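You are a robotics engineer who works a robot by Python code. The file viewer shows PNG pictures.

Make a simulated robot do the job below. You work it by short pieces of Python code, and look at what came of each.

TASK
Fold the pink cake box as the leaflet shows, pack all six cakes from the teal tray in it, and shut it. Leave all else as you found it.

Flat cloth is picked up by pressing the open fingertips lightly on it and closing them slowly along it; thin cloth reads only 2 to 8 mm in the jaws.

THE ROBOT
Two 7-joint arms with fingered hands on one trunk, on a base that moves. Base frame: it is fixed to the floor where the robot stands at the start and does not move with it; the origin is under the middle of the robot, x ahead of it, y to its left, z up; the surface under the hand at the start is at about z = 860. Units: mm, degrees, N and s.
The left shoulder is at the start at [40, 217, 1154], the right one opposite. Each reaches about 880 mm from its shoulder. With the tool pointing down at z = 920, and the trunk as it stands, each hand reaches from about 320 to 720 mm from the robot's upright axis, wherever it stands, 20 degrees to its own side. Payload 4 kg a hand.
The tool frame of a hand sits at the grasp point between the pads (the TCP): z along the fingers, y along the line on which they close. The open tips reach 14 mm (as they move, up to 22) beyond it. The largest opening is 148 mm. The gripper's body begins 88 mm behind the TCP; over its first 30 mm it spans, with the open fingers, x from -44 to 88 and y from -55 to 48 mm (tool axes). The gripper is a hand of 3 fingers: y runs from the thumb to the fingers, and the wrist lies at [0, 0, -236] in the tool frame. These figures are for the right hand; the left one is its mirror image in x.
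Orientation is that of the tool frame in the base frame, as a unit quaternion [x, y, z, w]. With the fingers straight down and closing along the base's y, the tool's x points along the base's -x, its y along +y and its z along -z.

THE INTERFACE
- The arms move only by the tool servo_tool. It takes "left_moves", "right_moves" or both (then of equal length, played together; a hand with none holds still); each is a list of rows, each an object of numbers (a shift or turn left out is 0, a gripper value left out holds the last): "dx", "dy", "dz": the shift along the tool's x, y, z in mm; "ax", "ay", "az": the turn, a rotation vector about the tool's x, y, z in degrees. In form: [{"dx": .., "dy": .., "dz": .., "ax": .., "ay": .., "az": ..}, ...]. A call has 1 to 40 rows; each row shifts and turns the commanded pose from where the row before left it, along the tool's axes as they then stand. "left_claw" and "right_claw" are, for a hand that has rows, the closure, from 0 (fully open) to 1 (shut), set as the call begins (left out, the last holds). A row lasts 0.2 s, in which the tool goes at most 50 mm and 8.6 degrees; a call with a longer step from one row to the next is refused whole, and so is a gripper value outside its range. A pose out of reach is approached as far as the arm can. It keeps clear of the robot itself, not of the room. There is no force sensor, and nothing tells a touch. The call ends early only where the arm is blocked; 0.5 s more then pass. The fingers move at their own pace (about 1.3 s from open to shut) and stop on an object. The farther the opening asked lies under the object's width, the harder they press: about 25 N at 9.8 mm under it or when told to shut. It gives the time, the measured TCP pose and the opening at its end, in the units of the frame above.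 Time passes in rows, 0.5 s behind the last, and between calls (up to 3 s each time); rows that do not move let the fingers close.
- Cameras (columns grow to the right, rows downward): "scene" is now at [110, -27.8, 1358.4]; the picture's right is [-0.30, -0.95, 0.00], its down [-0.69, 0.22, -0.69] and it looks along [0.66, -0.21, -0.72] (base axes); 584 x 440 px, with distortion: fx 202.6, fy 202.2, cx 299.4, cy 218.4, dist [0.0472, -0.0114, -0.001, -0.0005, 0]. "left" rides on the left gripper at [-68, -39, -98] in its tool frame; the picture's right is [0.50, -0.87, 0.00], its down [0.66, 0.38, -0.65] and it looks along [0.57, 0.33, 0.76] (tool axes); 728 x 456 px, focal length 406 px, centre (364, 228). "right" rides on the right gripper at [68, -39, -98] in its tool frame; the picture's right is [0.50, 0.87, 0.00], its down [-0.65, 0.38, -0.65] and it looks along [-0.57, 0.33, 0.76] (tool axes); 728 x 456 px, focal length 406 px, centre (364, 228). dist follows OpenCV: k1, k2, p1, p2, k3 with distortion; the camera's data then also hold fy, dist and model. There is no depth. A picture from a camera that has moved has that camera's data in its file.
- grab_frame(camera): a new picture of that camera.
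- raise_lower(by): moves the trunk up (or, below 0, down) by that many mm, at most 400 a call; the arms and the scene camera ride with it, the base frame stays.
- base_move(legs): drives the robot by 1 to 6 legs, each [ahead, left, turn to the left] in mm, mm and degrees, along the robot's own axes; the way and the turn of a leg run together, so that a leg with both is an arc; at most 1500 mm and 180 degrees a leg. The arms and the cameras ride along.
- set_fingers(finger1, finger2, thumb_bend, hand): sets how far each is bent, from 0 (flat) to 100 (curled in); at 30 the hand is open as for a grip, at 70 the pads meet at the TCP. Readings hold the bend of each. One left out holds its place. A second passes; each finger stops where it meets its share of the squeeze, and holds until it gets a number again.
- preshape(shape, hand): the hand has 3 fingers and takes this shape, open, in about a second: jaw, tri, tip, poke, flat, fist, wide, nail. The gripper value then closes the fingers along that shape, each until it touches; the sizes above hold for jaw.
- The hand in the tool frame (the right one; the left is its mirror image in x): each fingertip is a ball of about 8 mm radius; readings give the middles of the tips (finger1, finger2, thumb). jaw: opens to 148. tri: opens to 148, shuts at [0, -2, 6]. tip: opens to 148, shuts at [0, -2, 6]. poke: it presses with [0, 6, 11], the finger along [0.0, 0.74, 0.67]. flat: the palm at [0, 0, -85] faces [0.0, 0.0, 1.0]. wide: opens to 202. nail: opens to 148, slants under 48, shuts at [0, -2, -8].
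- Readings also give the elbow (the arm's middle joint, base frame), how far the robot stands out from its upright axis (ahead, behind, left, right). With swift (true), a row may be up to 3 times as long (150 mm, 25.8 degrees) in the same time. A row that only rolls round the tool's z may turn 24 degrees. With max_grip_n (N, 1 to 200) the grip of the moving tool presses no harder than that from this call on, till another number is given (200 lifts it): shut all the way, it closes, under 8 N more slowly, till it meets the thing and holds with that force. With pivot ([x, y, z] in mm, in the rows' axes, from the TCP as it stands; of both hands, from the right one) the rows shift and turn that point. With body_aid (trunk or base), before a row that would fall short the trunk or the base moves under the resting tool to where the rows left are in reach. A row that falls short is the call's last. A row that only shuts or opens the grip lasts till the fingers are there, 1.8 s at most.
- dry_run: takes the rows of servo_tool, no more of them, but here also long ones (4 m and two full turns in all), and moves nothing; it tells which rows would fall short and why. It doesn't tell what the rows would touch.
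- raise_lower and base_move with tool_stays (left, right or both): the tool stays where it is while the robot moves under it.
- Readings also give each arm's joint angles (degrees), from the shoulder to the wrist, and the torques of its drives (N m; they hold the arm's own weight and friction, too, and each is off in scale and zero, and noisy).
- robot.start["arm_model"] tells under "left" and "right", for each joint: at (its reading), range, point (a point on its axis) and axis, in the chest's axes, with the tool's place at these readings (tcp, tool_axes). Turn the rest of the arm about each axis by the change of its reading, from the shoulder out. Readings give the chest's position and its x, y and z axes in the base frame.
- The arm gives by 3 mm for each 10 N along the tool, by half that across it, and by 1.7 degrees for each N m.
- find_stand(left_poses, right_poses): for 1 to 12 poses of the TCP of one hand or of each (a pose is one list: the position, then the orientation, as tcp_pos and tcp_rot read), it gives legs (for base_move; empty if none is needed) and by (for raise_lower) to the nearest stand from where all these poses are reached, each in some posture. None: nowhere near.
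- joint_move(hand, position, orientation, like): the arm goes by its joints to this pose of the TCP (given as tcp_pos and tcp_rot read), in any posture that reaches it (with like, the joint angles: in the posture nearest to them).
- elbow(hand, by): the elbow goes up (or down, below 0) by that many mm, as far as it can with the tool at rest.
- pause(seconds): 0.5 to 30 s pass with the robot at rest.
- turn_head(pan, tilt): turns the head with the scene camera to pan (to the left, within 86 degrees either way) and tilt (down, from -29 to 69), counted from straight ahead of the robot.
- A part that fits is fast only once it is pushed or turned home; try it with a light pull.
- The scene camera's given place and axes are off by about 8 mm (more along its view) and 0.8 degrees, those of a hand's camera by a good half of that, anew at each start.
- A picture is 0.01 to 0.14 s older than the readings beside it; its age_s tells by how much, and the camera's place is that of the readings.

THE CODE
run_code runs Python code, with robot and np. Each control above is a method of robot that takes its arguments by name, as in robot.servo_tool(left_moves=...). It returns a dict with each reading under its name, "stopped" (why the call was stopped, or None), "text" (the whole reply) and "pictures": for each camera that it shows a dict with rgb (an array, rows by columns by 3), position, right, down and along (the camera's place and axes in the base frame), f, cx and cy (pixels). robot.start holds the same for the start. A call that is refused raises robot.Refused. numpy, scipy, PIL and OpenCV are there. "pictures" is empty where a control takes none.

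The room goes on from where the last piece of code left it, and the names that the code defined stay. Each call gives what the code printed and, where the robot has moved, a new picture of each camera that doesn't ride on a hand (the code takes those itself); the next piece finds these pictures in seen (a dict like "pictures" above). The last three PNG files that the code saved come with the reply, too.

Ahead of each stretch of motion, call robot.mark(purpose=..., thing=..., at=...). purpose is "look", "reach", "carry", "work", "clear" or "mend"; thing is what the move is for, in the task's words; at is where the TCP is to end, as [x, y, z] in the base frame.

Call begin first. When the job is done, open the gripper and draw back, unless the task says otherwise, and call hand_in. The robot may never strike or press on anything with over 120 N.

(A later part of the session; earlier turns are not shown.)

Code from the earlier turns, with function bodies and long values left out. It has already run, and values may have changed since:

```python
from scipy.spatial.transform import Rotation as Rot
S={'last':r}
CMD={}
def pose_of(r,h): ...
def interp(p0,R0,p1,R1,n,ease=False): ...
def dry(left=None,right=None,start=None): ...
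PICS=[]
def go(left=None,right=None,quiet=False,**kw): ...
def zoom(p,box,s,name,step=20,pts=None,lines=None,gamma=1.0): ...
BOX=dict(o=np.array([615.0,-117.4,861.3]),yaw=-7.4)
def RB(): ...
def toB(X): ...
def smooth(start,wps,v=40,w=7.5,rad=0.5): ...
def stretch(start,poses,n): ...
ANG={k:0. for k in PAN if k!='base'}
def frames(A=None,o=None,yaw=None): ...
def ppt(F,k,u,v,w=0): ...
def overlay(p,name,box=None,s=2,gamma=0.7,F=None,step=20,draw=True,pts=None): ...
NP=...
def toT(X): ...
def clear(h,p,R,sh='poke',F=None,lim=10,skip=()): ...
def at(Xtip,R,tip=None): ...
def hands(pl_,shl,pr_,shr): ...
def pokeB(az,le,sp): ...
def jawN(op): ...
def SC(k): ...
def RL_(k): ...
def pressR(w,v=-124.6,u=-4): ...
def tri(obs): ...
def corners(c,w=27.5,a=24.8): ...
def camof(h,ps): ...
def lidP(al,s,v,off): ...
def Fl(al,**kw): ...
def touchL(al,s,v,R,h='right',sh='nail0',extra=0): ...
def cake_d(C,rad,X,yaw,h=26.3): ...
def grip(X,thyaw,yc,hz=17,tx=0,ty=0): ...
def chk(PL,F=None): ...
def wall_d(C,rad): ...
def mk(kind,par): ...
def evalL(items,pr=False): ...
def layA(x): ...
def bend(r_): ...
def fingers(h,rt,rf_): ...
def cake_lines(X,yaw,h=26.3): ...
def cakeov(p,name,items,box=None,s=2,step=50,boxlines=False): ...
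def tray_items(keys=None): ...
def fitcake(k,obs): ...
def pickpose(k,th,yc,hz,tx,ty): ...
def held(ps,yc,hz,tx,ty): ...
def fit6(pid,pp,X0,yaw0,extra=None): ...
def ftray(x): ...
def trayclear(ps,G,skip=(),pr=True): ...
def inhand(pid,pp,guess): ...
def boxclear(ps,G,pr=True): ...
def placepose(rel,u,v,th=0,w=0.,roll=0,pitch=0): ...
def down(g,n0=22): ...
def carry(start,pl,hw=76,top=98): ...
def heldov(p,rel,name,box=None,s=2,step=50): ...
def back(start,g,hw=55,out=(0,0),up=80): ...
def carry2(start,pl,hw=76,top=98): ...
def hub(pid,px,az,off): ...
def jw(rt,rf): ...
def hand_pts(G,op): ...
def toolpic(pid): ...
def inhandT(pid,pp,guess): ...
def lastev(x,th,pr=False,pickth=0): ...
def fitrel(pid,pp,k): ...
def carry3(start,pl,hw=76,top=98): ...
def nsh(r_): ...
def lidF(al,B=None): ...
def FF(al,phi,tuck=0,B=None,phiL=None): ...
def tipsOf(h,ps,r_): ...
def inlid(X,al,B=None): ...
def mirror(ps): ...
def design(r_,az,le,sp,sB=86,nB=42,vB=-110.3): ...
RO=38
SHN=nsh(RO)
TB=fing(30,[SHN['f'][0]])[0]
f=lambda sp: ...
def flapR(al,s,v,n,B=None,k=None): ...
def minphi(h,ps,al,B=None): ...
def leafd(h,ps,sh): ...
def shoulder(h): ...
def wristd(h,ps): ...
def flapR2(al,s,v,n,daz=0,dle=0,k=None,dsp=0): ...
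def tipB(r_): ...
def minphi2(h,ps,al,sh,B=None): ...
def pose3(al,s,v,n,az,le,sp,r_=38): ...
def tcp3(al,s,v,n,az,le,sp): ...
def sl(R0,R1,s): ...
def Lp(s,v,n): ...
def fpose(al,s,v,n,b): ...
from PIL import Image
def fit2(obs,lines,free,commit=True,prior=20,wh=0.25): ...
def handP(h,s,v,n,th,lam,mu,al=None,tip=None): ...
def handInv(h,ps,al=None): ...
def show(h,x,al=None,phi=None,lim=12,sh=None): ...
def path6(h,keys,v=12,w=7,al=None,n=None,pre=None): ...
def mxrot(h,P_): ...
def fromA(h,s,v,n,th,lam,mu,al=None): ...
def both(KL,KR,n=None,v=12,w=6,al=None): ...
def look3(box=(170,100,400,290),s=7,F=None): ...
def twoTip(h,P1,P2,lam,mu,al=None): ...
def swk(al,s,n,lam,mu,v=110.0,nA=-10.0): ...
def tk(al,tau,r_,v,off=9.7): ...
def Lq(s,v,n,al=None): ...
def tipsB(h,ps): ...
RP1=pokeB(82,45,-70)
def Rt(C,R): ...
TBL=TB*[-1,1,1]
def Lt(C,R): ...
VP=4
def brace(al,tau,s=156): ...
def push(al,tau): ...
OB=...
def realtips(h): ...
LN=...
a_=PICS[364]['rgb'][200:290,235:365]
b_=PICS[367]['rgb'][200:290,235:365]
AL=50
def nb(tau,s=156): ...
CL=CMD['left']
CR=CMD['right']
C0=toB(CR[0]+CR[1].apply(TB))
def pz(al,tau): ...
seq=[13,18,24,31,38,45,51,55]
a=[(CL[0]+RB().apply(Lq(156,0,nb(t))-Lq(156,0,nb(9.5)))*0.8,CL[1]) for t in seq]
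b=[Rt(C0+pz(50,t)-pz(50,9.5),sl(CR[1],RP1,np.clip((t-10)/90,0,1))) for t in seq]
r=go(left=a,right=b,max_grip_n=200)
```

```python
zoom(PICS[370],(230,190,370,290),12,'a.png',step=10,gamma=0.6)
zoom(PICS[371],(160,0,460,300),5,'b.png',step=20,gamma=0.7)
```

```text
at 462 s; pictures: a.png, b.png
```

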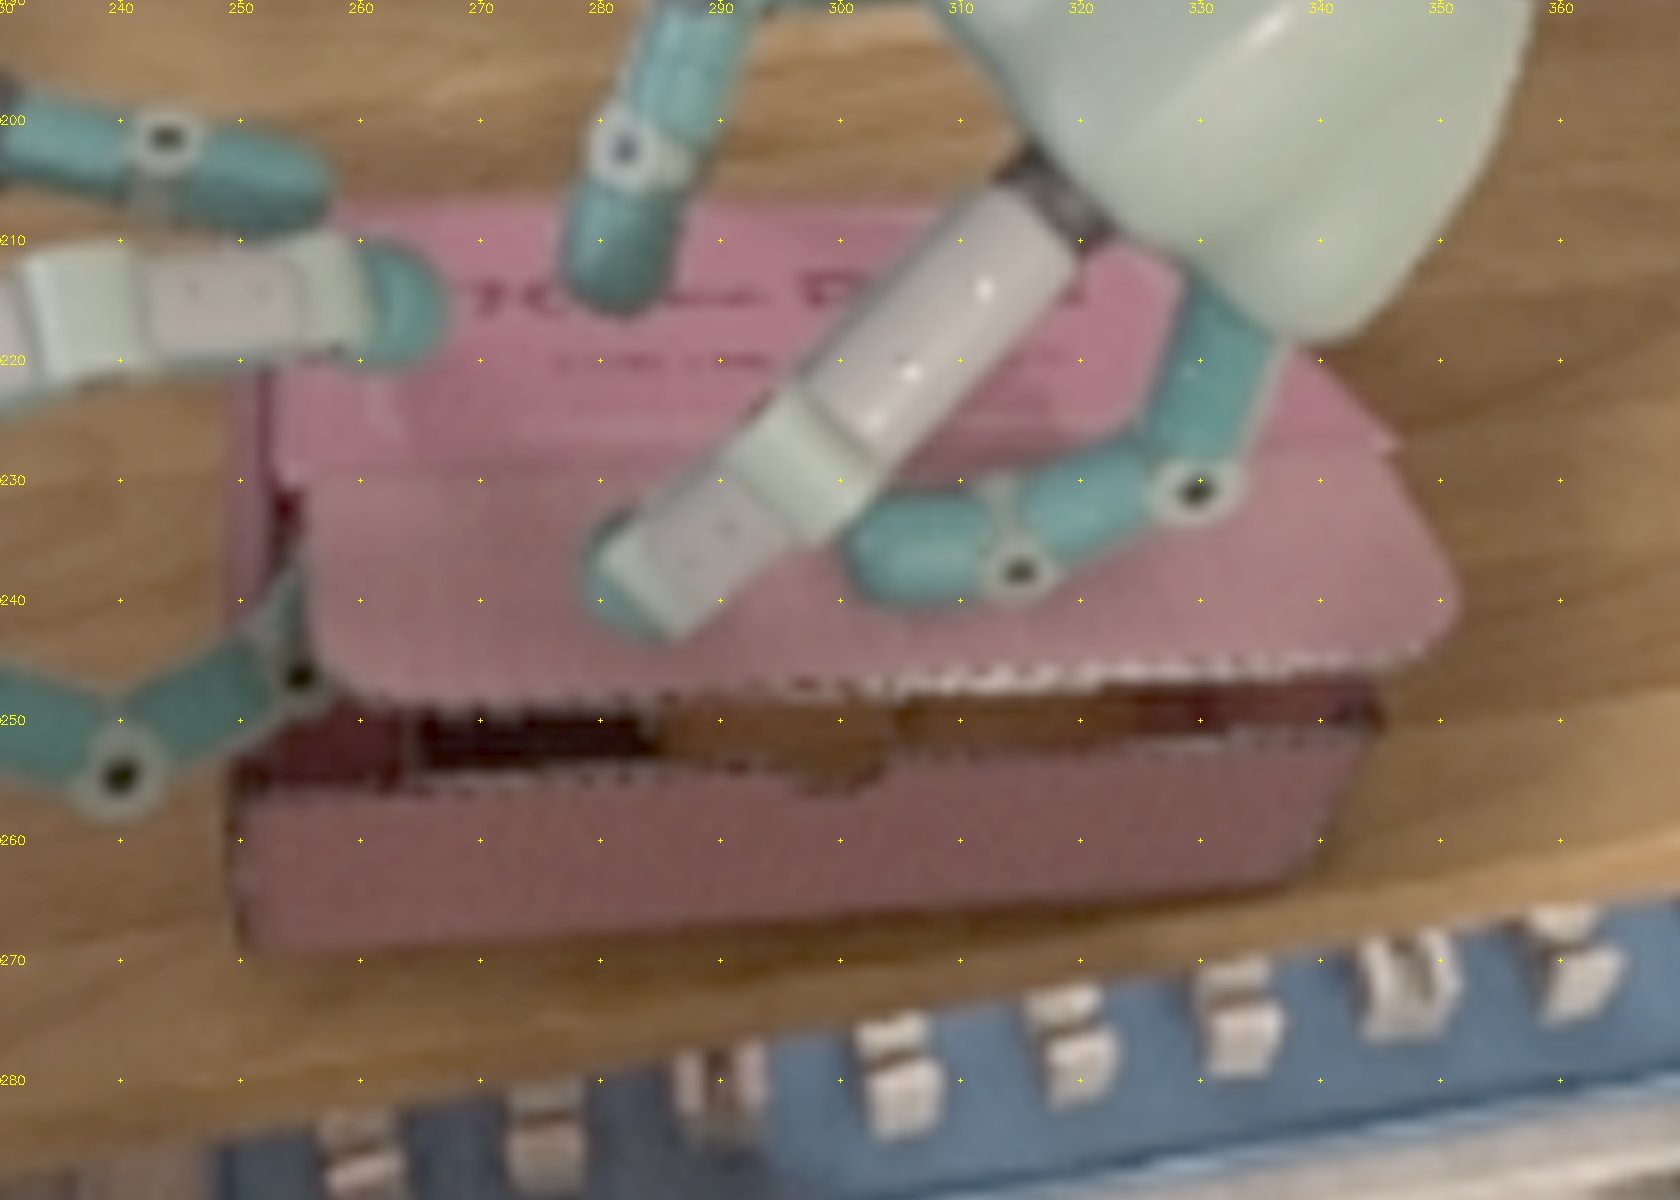

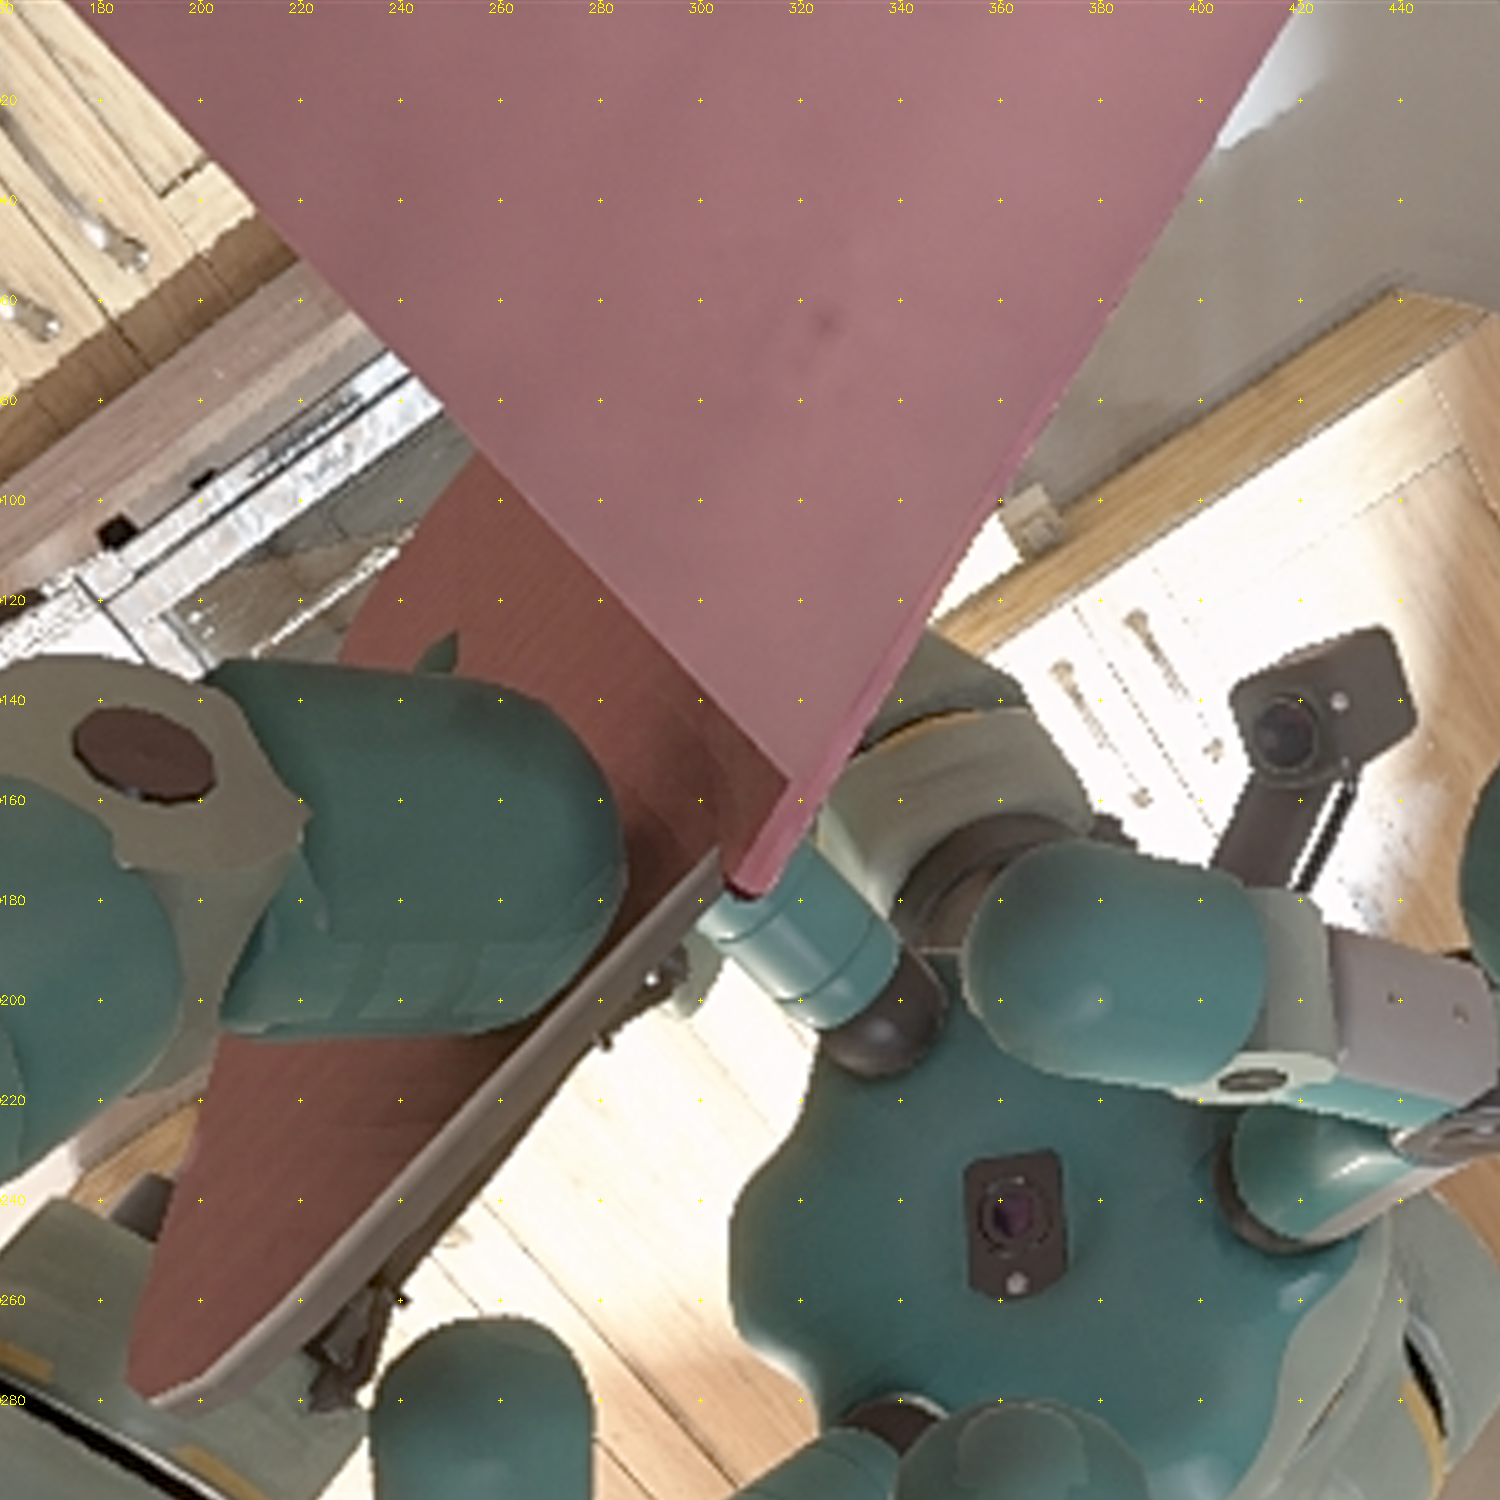

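```python
SAVE=(dict(ANG),BOX['o'].copy(),BOX['yaw'])
BOX['yaw']=-12; BOX['o']=np.array([488,-95,863.]); ANG['tuck']=15; ANG['lid']=62
OB={370:{'FL':(251,269.5),'FR':(339,263),'FWl':(250,256.7),'FWr':(344.8,250.5),'nL':(295,254),'nR':(303.8,253.3),('lid',294,107,-1.7):(252.8,230.5),('lid',294,-107,-1.7):(346.5,227.3)},
 371:{('lid',294,107,-0.8):(309,178),('fL',286.5,107,-0.8):(319,156),('tuck',355,86,0):(187,279)},372:{('lid',294,107,-1.7):(249,100)}}
LN=[(370,'tuck',(355,-80,-0.8),(355,80,-0.8),[(265,248.7),(342,245)]),(370,'lid',(145,-80,-1.7),(145,80,-1.7),[(260,206.8),(305,207)]),(371,'lid',(150,107,-1.7),(280,107,-1.7),[(419,0)]),(371,'fL',(286.5,107,-0.8),(267,166,-0.8),[(171,0)]),(371,'tuck',(295,102,0),(335,102,0),[(303,169),(230,252)]),
 (372,'tuck',(355,-30,-1.7),(355,80,-1.7),[(350,210),(570,221)]),(372,'tuck',(295,102,-1.7),(335,102,-1.7),[(260,104),(290,157)]),(372,'lid',(150,107,-1.7),(280,107,-1.7),[(210,0)]),(372,'lid',(293,107,-1.7),(293,-20,-1.7),[(420,42)])]
fit2(OB,LN,['x','y','yaw','lid','B','tuck'],commit=False)
fit2(OB,LN,['x','y','z','yaw','roll','pitch','lid','B','tuck'])
AL=ANG['lid']+ANG['B']-90; F=frames()
print({k:toT(ppt(F,*NP[k])).round(1).tolist() for k in ('FL','FR','BL','BR')})
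for h in CMD: print(h,[((x-F['tuck'][1])@F['tuck'][0]).round(1).tolist() for x in realtips(h)])
overlay(PICS[370],'a.png',(230,190,370,290),12); overlay(PICS[371],'b.png',None,2); overlay(PICS[372],'c.png',None,2)
```

```text
res [4.9, 0.8, 1.1, -0.3, 1.7, 1.5, -0.6, -0.1, -0.6, 0.5, -0.7, 0.5, -4.0, -2.2, -1.4, -6.2, 3.2, -4.6, 2.8, -6.8, -1.4, 1.3, -1.7, -5.3, -1.9, -4.4, 9.2, 5.9, -9.6, 1.8, -0.5, -1.1, -3.1, 6.1, 0.8, 1.0, 4.4, -0.6]
[ 488.8 -103.   863. ] -11.58 {'B': 105.7, 'lid': 37.4, 'tuck': 24.4} alpha 53.0 T [-127.8   -1.5    1.2]
res [0.1, 0.2, -1.3, 1.0, -0.1, -0.6, 0.0, 0.6, 0.0, -0.4, 0.1, -0.2, -0.5, -1.3, -0.2, -0.8, -0.2, 0.5, 0.6, -0.0, -0.4, 0.4, 1.7, -0.7, -0.5, -0.3, -0.0, -0.6, 0.2, 0.2, 0.4, -0.0, -0.2, 0.3, 1.6, 1.9, 1.6, -0.1]
[481.3 -90.6 879.6] -9.17 {'B': 87.4, 'lid': 67.9, 'tuck': 11.5, 'pitch': -0.7, 'roll': 7.0} alpha 65.3 T [-136.8    9.9   17.8]
{'FL': [-210.9, 126.8, 32.8], 'FR': [-218.7, -101.9, 4.6], 'BL': [-55.0, 121.7, 31.0], 'BR': [-62.8, -107.0, 2.8]}
left [[306.7, 92.8, 4.3], [323.7, 88.4, -57.2], [262.5, 104.1, -40.2]]
right [[327.9, 0.4, -8.6], [363.1, 47.0, -36.5], [299.2, 44.5, -46.6]]
at 462 s; pictures: a.png, b.png, c.png
```

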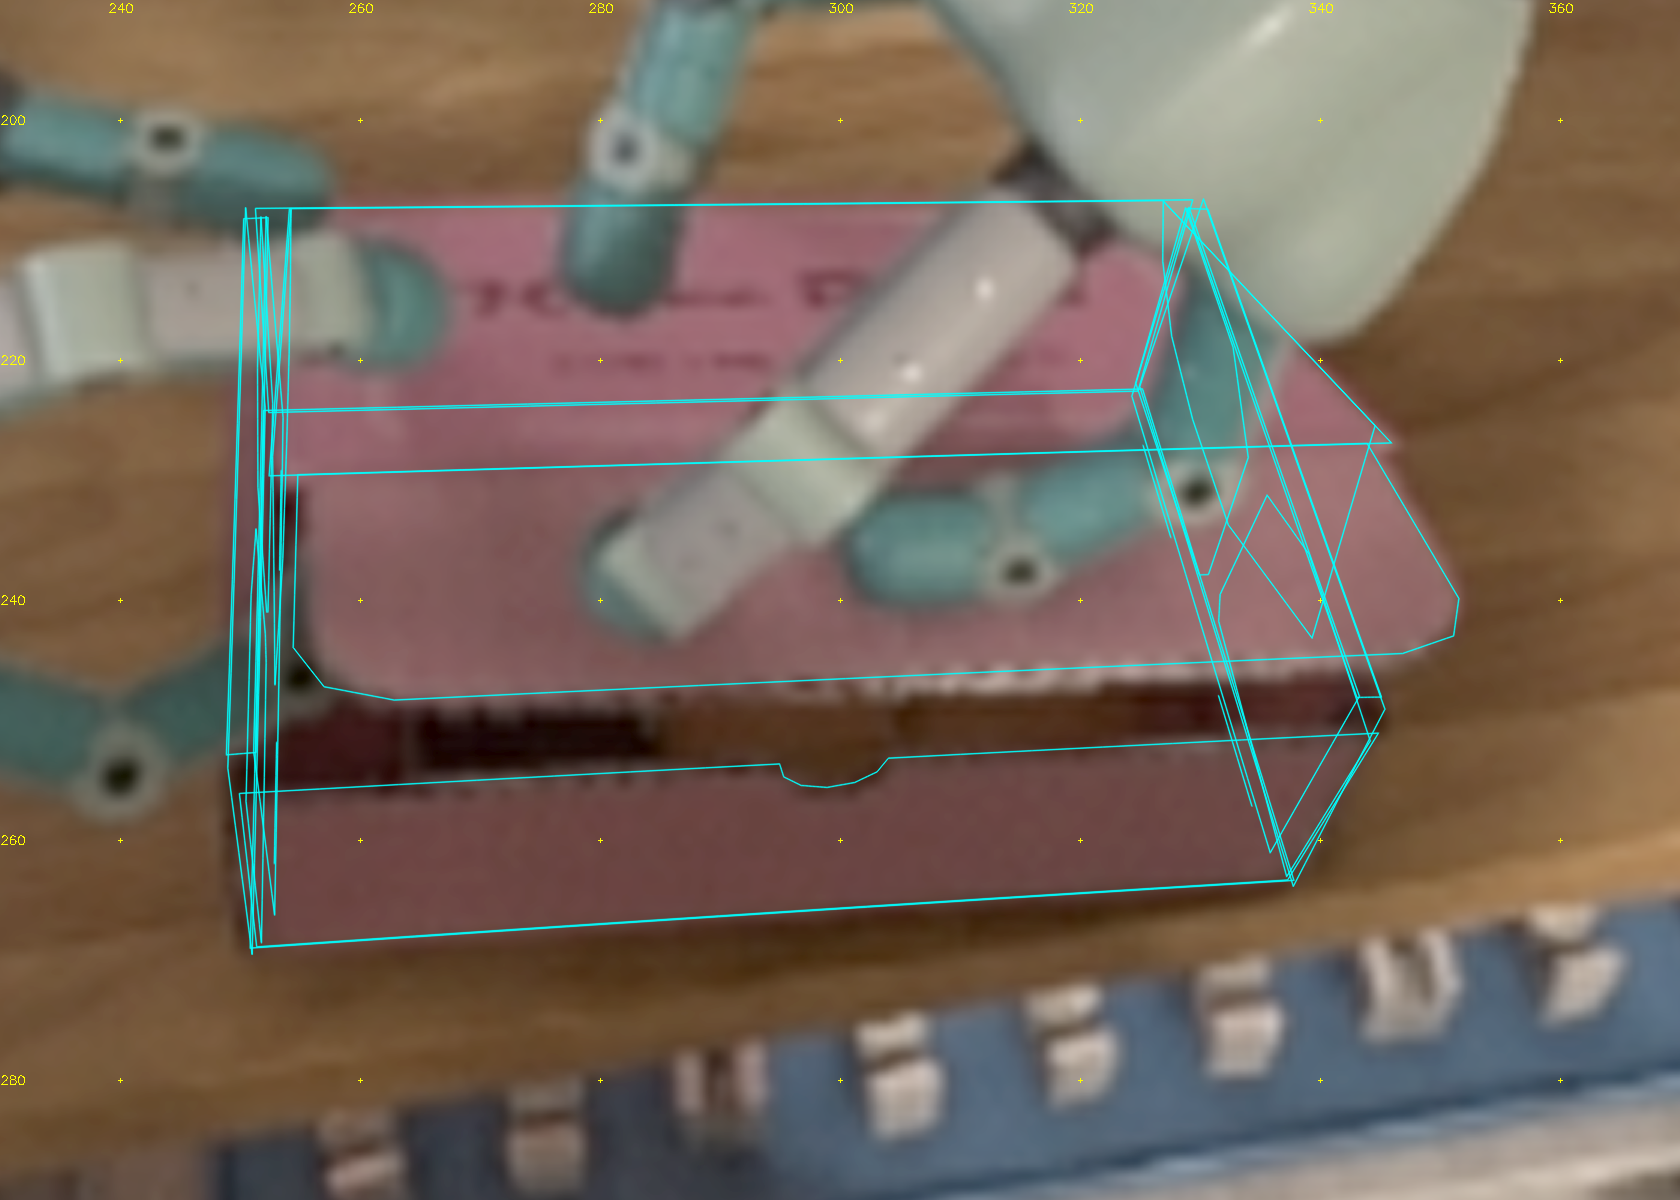

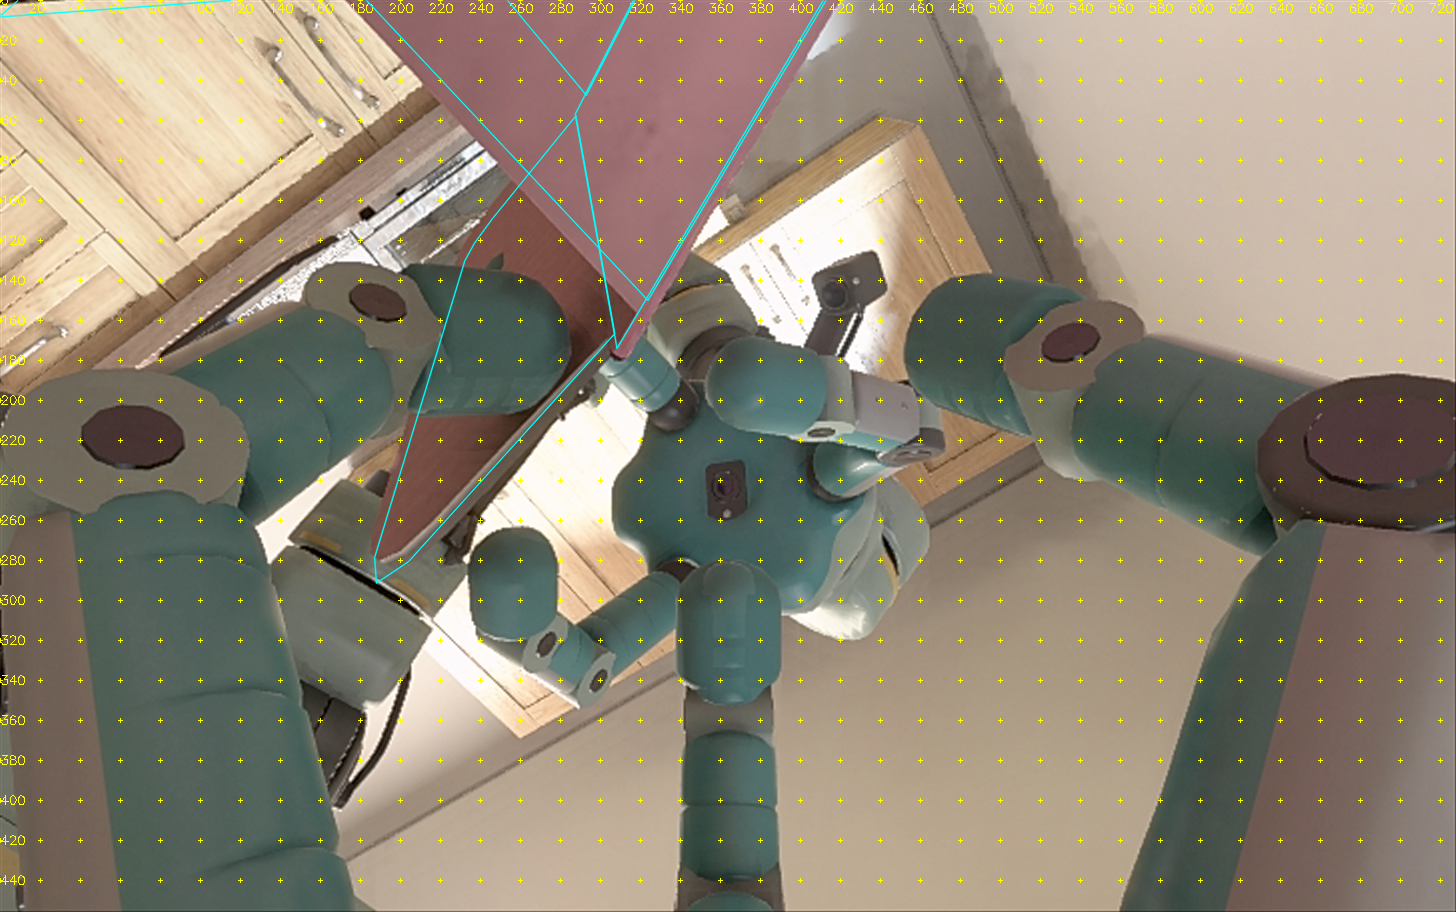

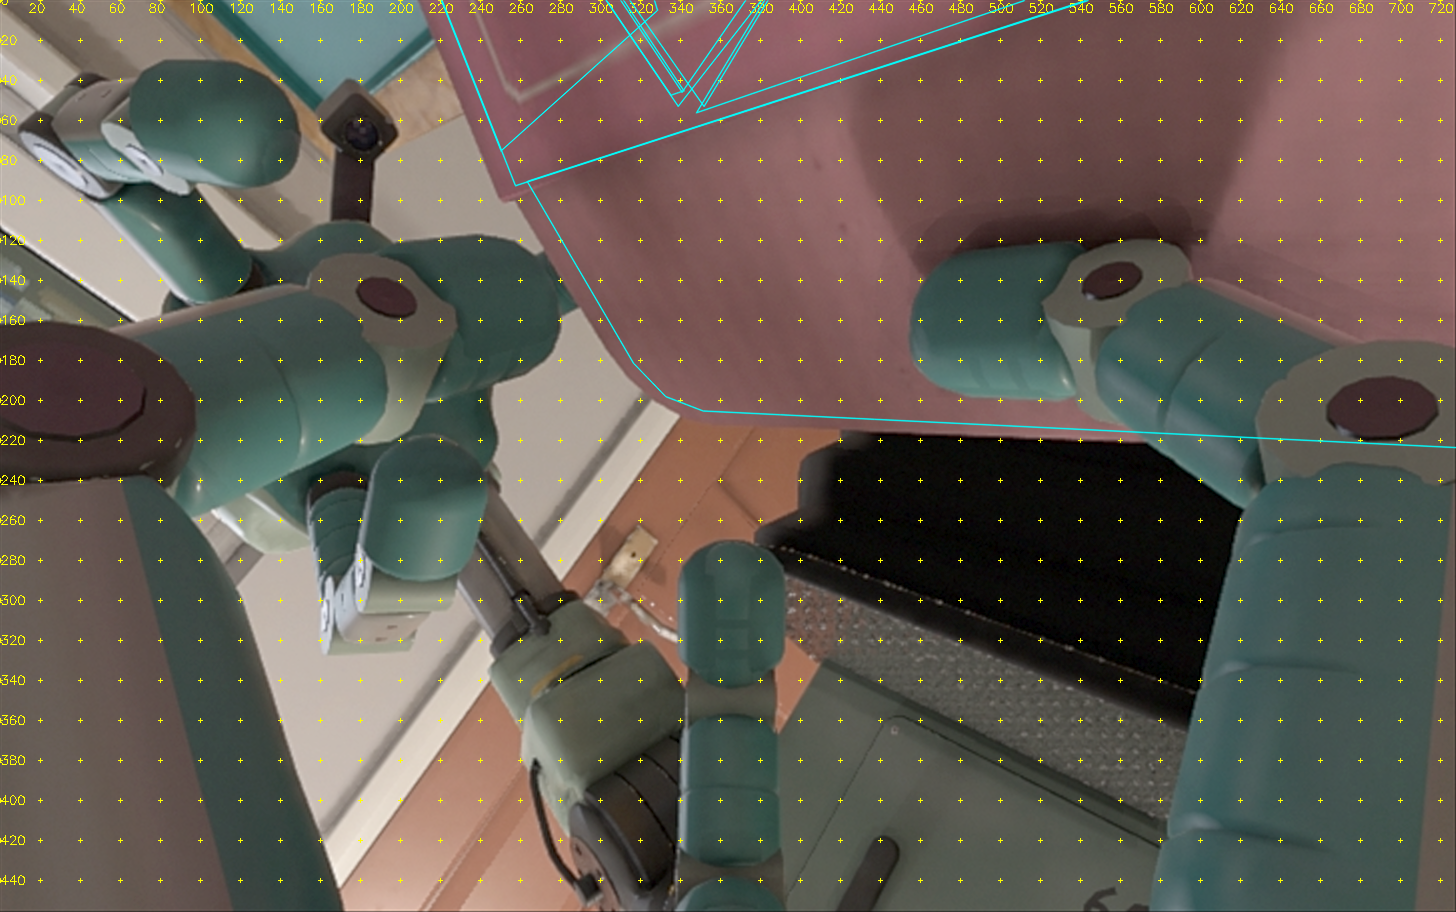

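```python
F=frames(); piv=ppt(F,'base',0,-116); ax=RB().apply([1,0,0]); print(toT(piv))
def unroll(ps,tip,deg,k=0.6):
    X=ps[0]+ps[1].apply(tip); d=Rot.from_rotvec(ax*np.radians(-deg)).apply(X-piv)+piv-X; db=RB().inv().apply(d); db[1]*=k
    return (ps[0]+RB().apply(db),ps[1])
CL=CMD['left']; CR=CMD['right']
eL=unroll(CL,TBL,7.6); eR=unroll(CR,TB,7.0)
print(RB().inv().apply(eL[0]-CL[0]).round(1),RB().inv().apply(eR[0]-CR[0]).round(1))
# expected state afterwards
A2=dict(ANG,roll=0,pitch=0,tuck=5); A2['lid']=ANG['lid']+1.5; o2=piv+RB().apply([0,116-7.5,0]); o2[2]=861.8; F2=frames(A2,o2)
RLs=pokeB(-90,48,62)
l1=(eL[0]+RB().apply([-2,0,-8]),CL[1]); l2=(l1[0]+RB().apply([-1,36,-1]),CL[1])
l3=at(o2+RB().apply([35,152,128]),sl(CL[1],RLs,0.6),TBL)
a1=smooth(CL,[eL],v=5); b1=stretch(CR,smooth(CR,[eR],v=3),len(a1))[:len(a1)]; b1=interp(*CR,*eR,len(a1),ease=True); a1=interp(*CL,*eL,len(a1),ease=True)
a2=smooth(eL,[l1+(8,),l2+(18,),l3],v=32,w=7)
for ps in a2: print(tipsB('left',ps),clear('left',*ps,SHN,F=F2,lim=10),hands(ps,SHN,eR,SHN))
print(clear('right',*eR,SHN,F=F2,lim=10),len(a1))
rr=dry(left=a1+a2,right=b1)
```

```text
[-140.73271213 -105.16316034    3.59014927]
[ -0.   11.2 -26.6] [ -0.   11.  -13.4]
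{'th': [-15, 94, 145], 'f1': [-70, 87, 109], 'f2': [-71, 75, 174]} {'lid:f10': 4.1, 'tuck:f10': -5.6} (28.4, 'f20', 'th0')
{'th': [-17, 103, 140], 'f1': [-72, 95, 105], 'f2': [-72, 83, 170]} {'lid:f10': 5.9, 'tuck:f10': -1.1} (35.8, 'f20', 'th0')
{'th': [-17, 121, 140], 'f1': [-72, 113, 105], 'f2': [-73, 101, 169]} {} (52.2, 'f20', 'th0')
{'th': [-6, 130, 141], 'f1': [-60, 125, 105], 'f2': [-62, 111, 169]} {} (58.4, 'f20', 'th0')
{'th': [19, 129, 145], 'f1': [-33, 131, 106], 'f2': [-40, 111, 168]} {} (57.7, 'f20', 'th0')
{'th': [44, 127, 149], 'f1': [-6, 137, 107], 'f2': [-17, 112, 167]} {} (63.5, 'f20', 'th0')
{'th': [68, 126, 152], 'f1': [21, 143, 109], 'f2': [5, 113, 166]} {} (72.6, 'f20', 'th0')
{'th': [80, 125, 153], 'f1': [35, 145, 110], 'f2': [17, 114, 165]} {} (77.5, 'f20', 'th0')
{'tuck:f10': 1.2, 'tuck:f11': 1.2} 7
every row is in reach
left fingertips at the last pose, as now bent (base frame): [[540.0, 49.0, 991.0], [516.0, 21.0, 1045.0], [581.0, 22.0, 1033.0]]
right fingertips at the last pose, as now bent (base frame): [[397.0, -81.0, 1011.0], [376.0, -36.0, 1052.0], [440.0, -47.0, 1046.0]]
at 462 s; pictures: scene
```

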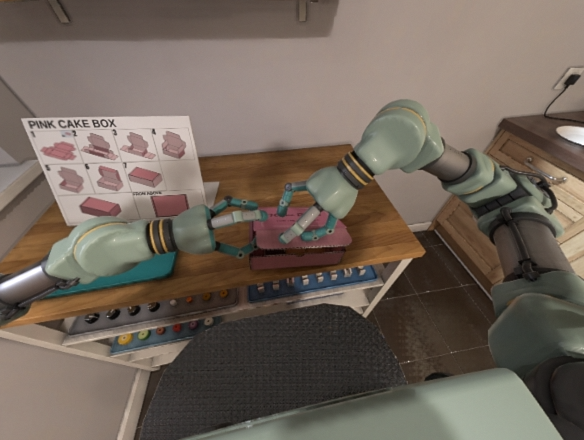

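```python
l1=(eL[0]+RB().apply([-2,0,-13]),CL[1]); l2=(l1[0]+RB().apply([-1,38,-1]),CL[1])
a2=smooth(eL,[l1+(7,),l2+(16,),l3],v=32,w=7)
robot.mark(purpose='mend',thing="pink cake box",at=l3[0].round().tolist())
r=go(left=a1+a2,right=b1); print(r['left_fingertips'],r['right_fingertips'])
ANG.update(A2); BOX['o']=o2.copy()
look3(box=(210,170,400,300),s=9)
```

```text
left [ 544.   30. 1020.] err [-1.1  1.4 -2.3] [-0.  -0.  -0.2] w 59.6 bend [56.0, 55.0, 45.0] q [69, 48, -62, 105, -80, 64, 11]
right [ 405.1  -55.1 1034.7] err [ 0.1 -1.  -0.3] [ 0.1  0.1 -0. ] w 59.9 bend [55.0, 55.0, 46.0] q [73, 42, -55, 131, -105, 86, 36]
[[-32.0, 19.4, -1.1], [32.5, 19.1, -1.1], [-0.2, -37.6, -1.2]] [[32.6, 19.6, -0.7], [-33.1, 18.7, -0.8], [-0.2, -37.1, -1.7]]
pic scene 373
pic left 374
pic right 375
at 466 s; pictures: scene, a.png, b.png, c.png
```

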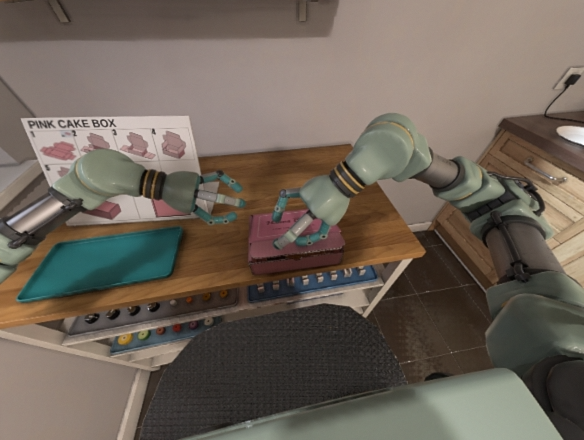

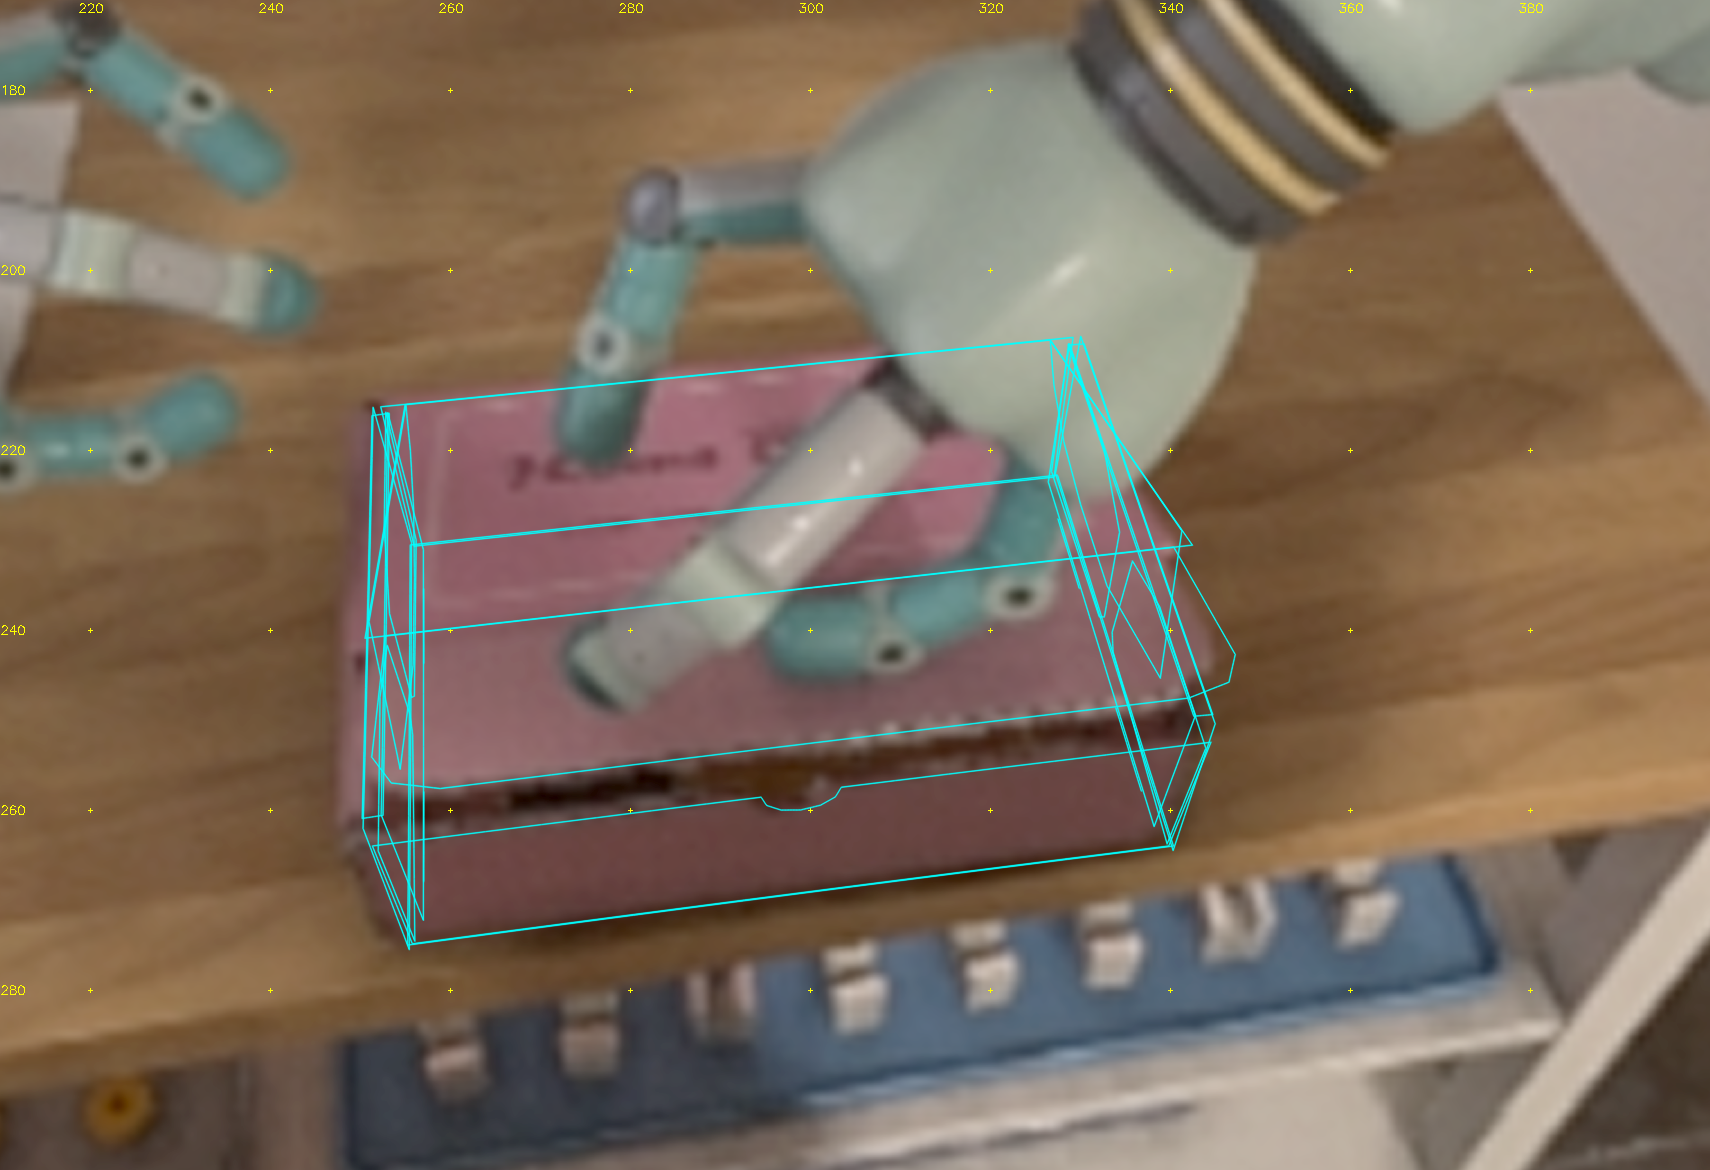

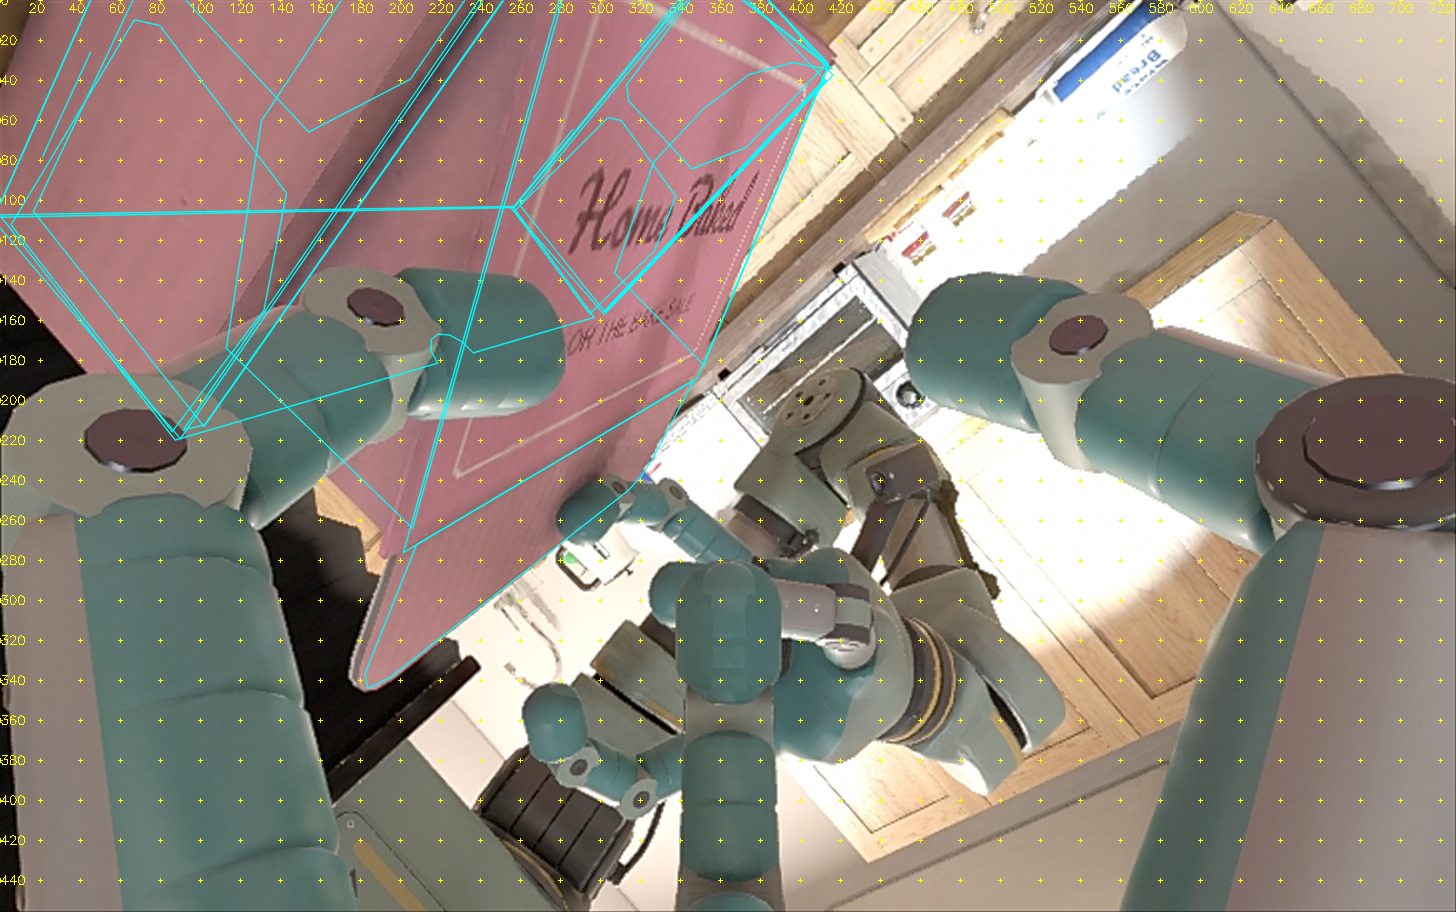

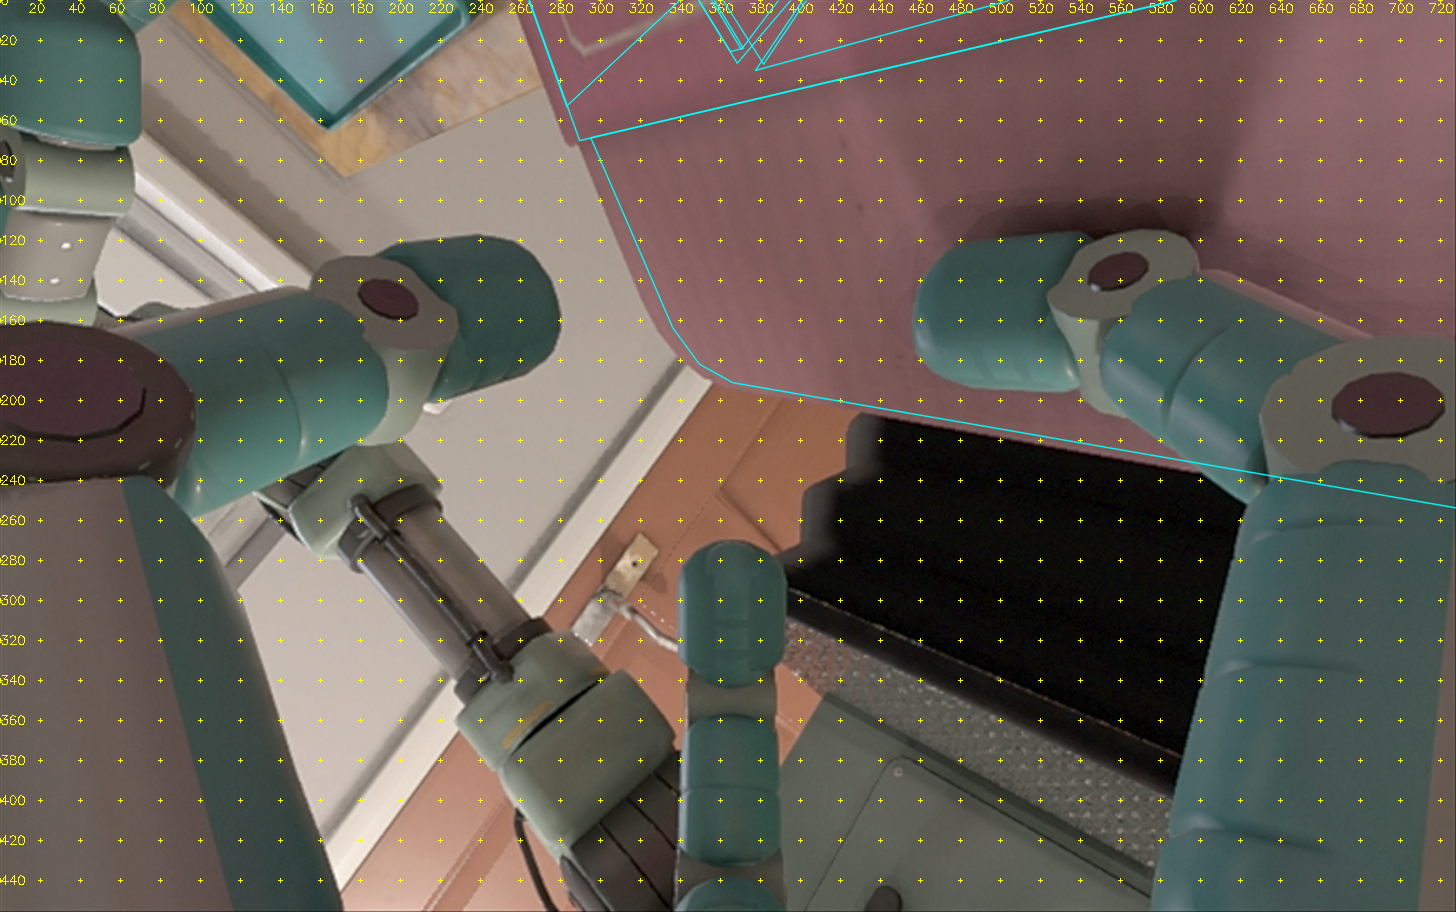

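```python
BOX['o']=BOX['o']+RB().apply([0,5,0])
zoom(PICS[373],(235,195,360,285),13,'a.png',step=10,gamma=0.55)
zoom(PICS[374],(100,0,460,360),4,'b.png',step=20,gamma=0.8)
```

```text
at 466 s; pictures: a.png, b.png
```

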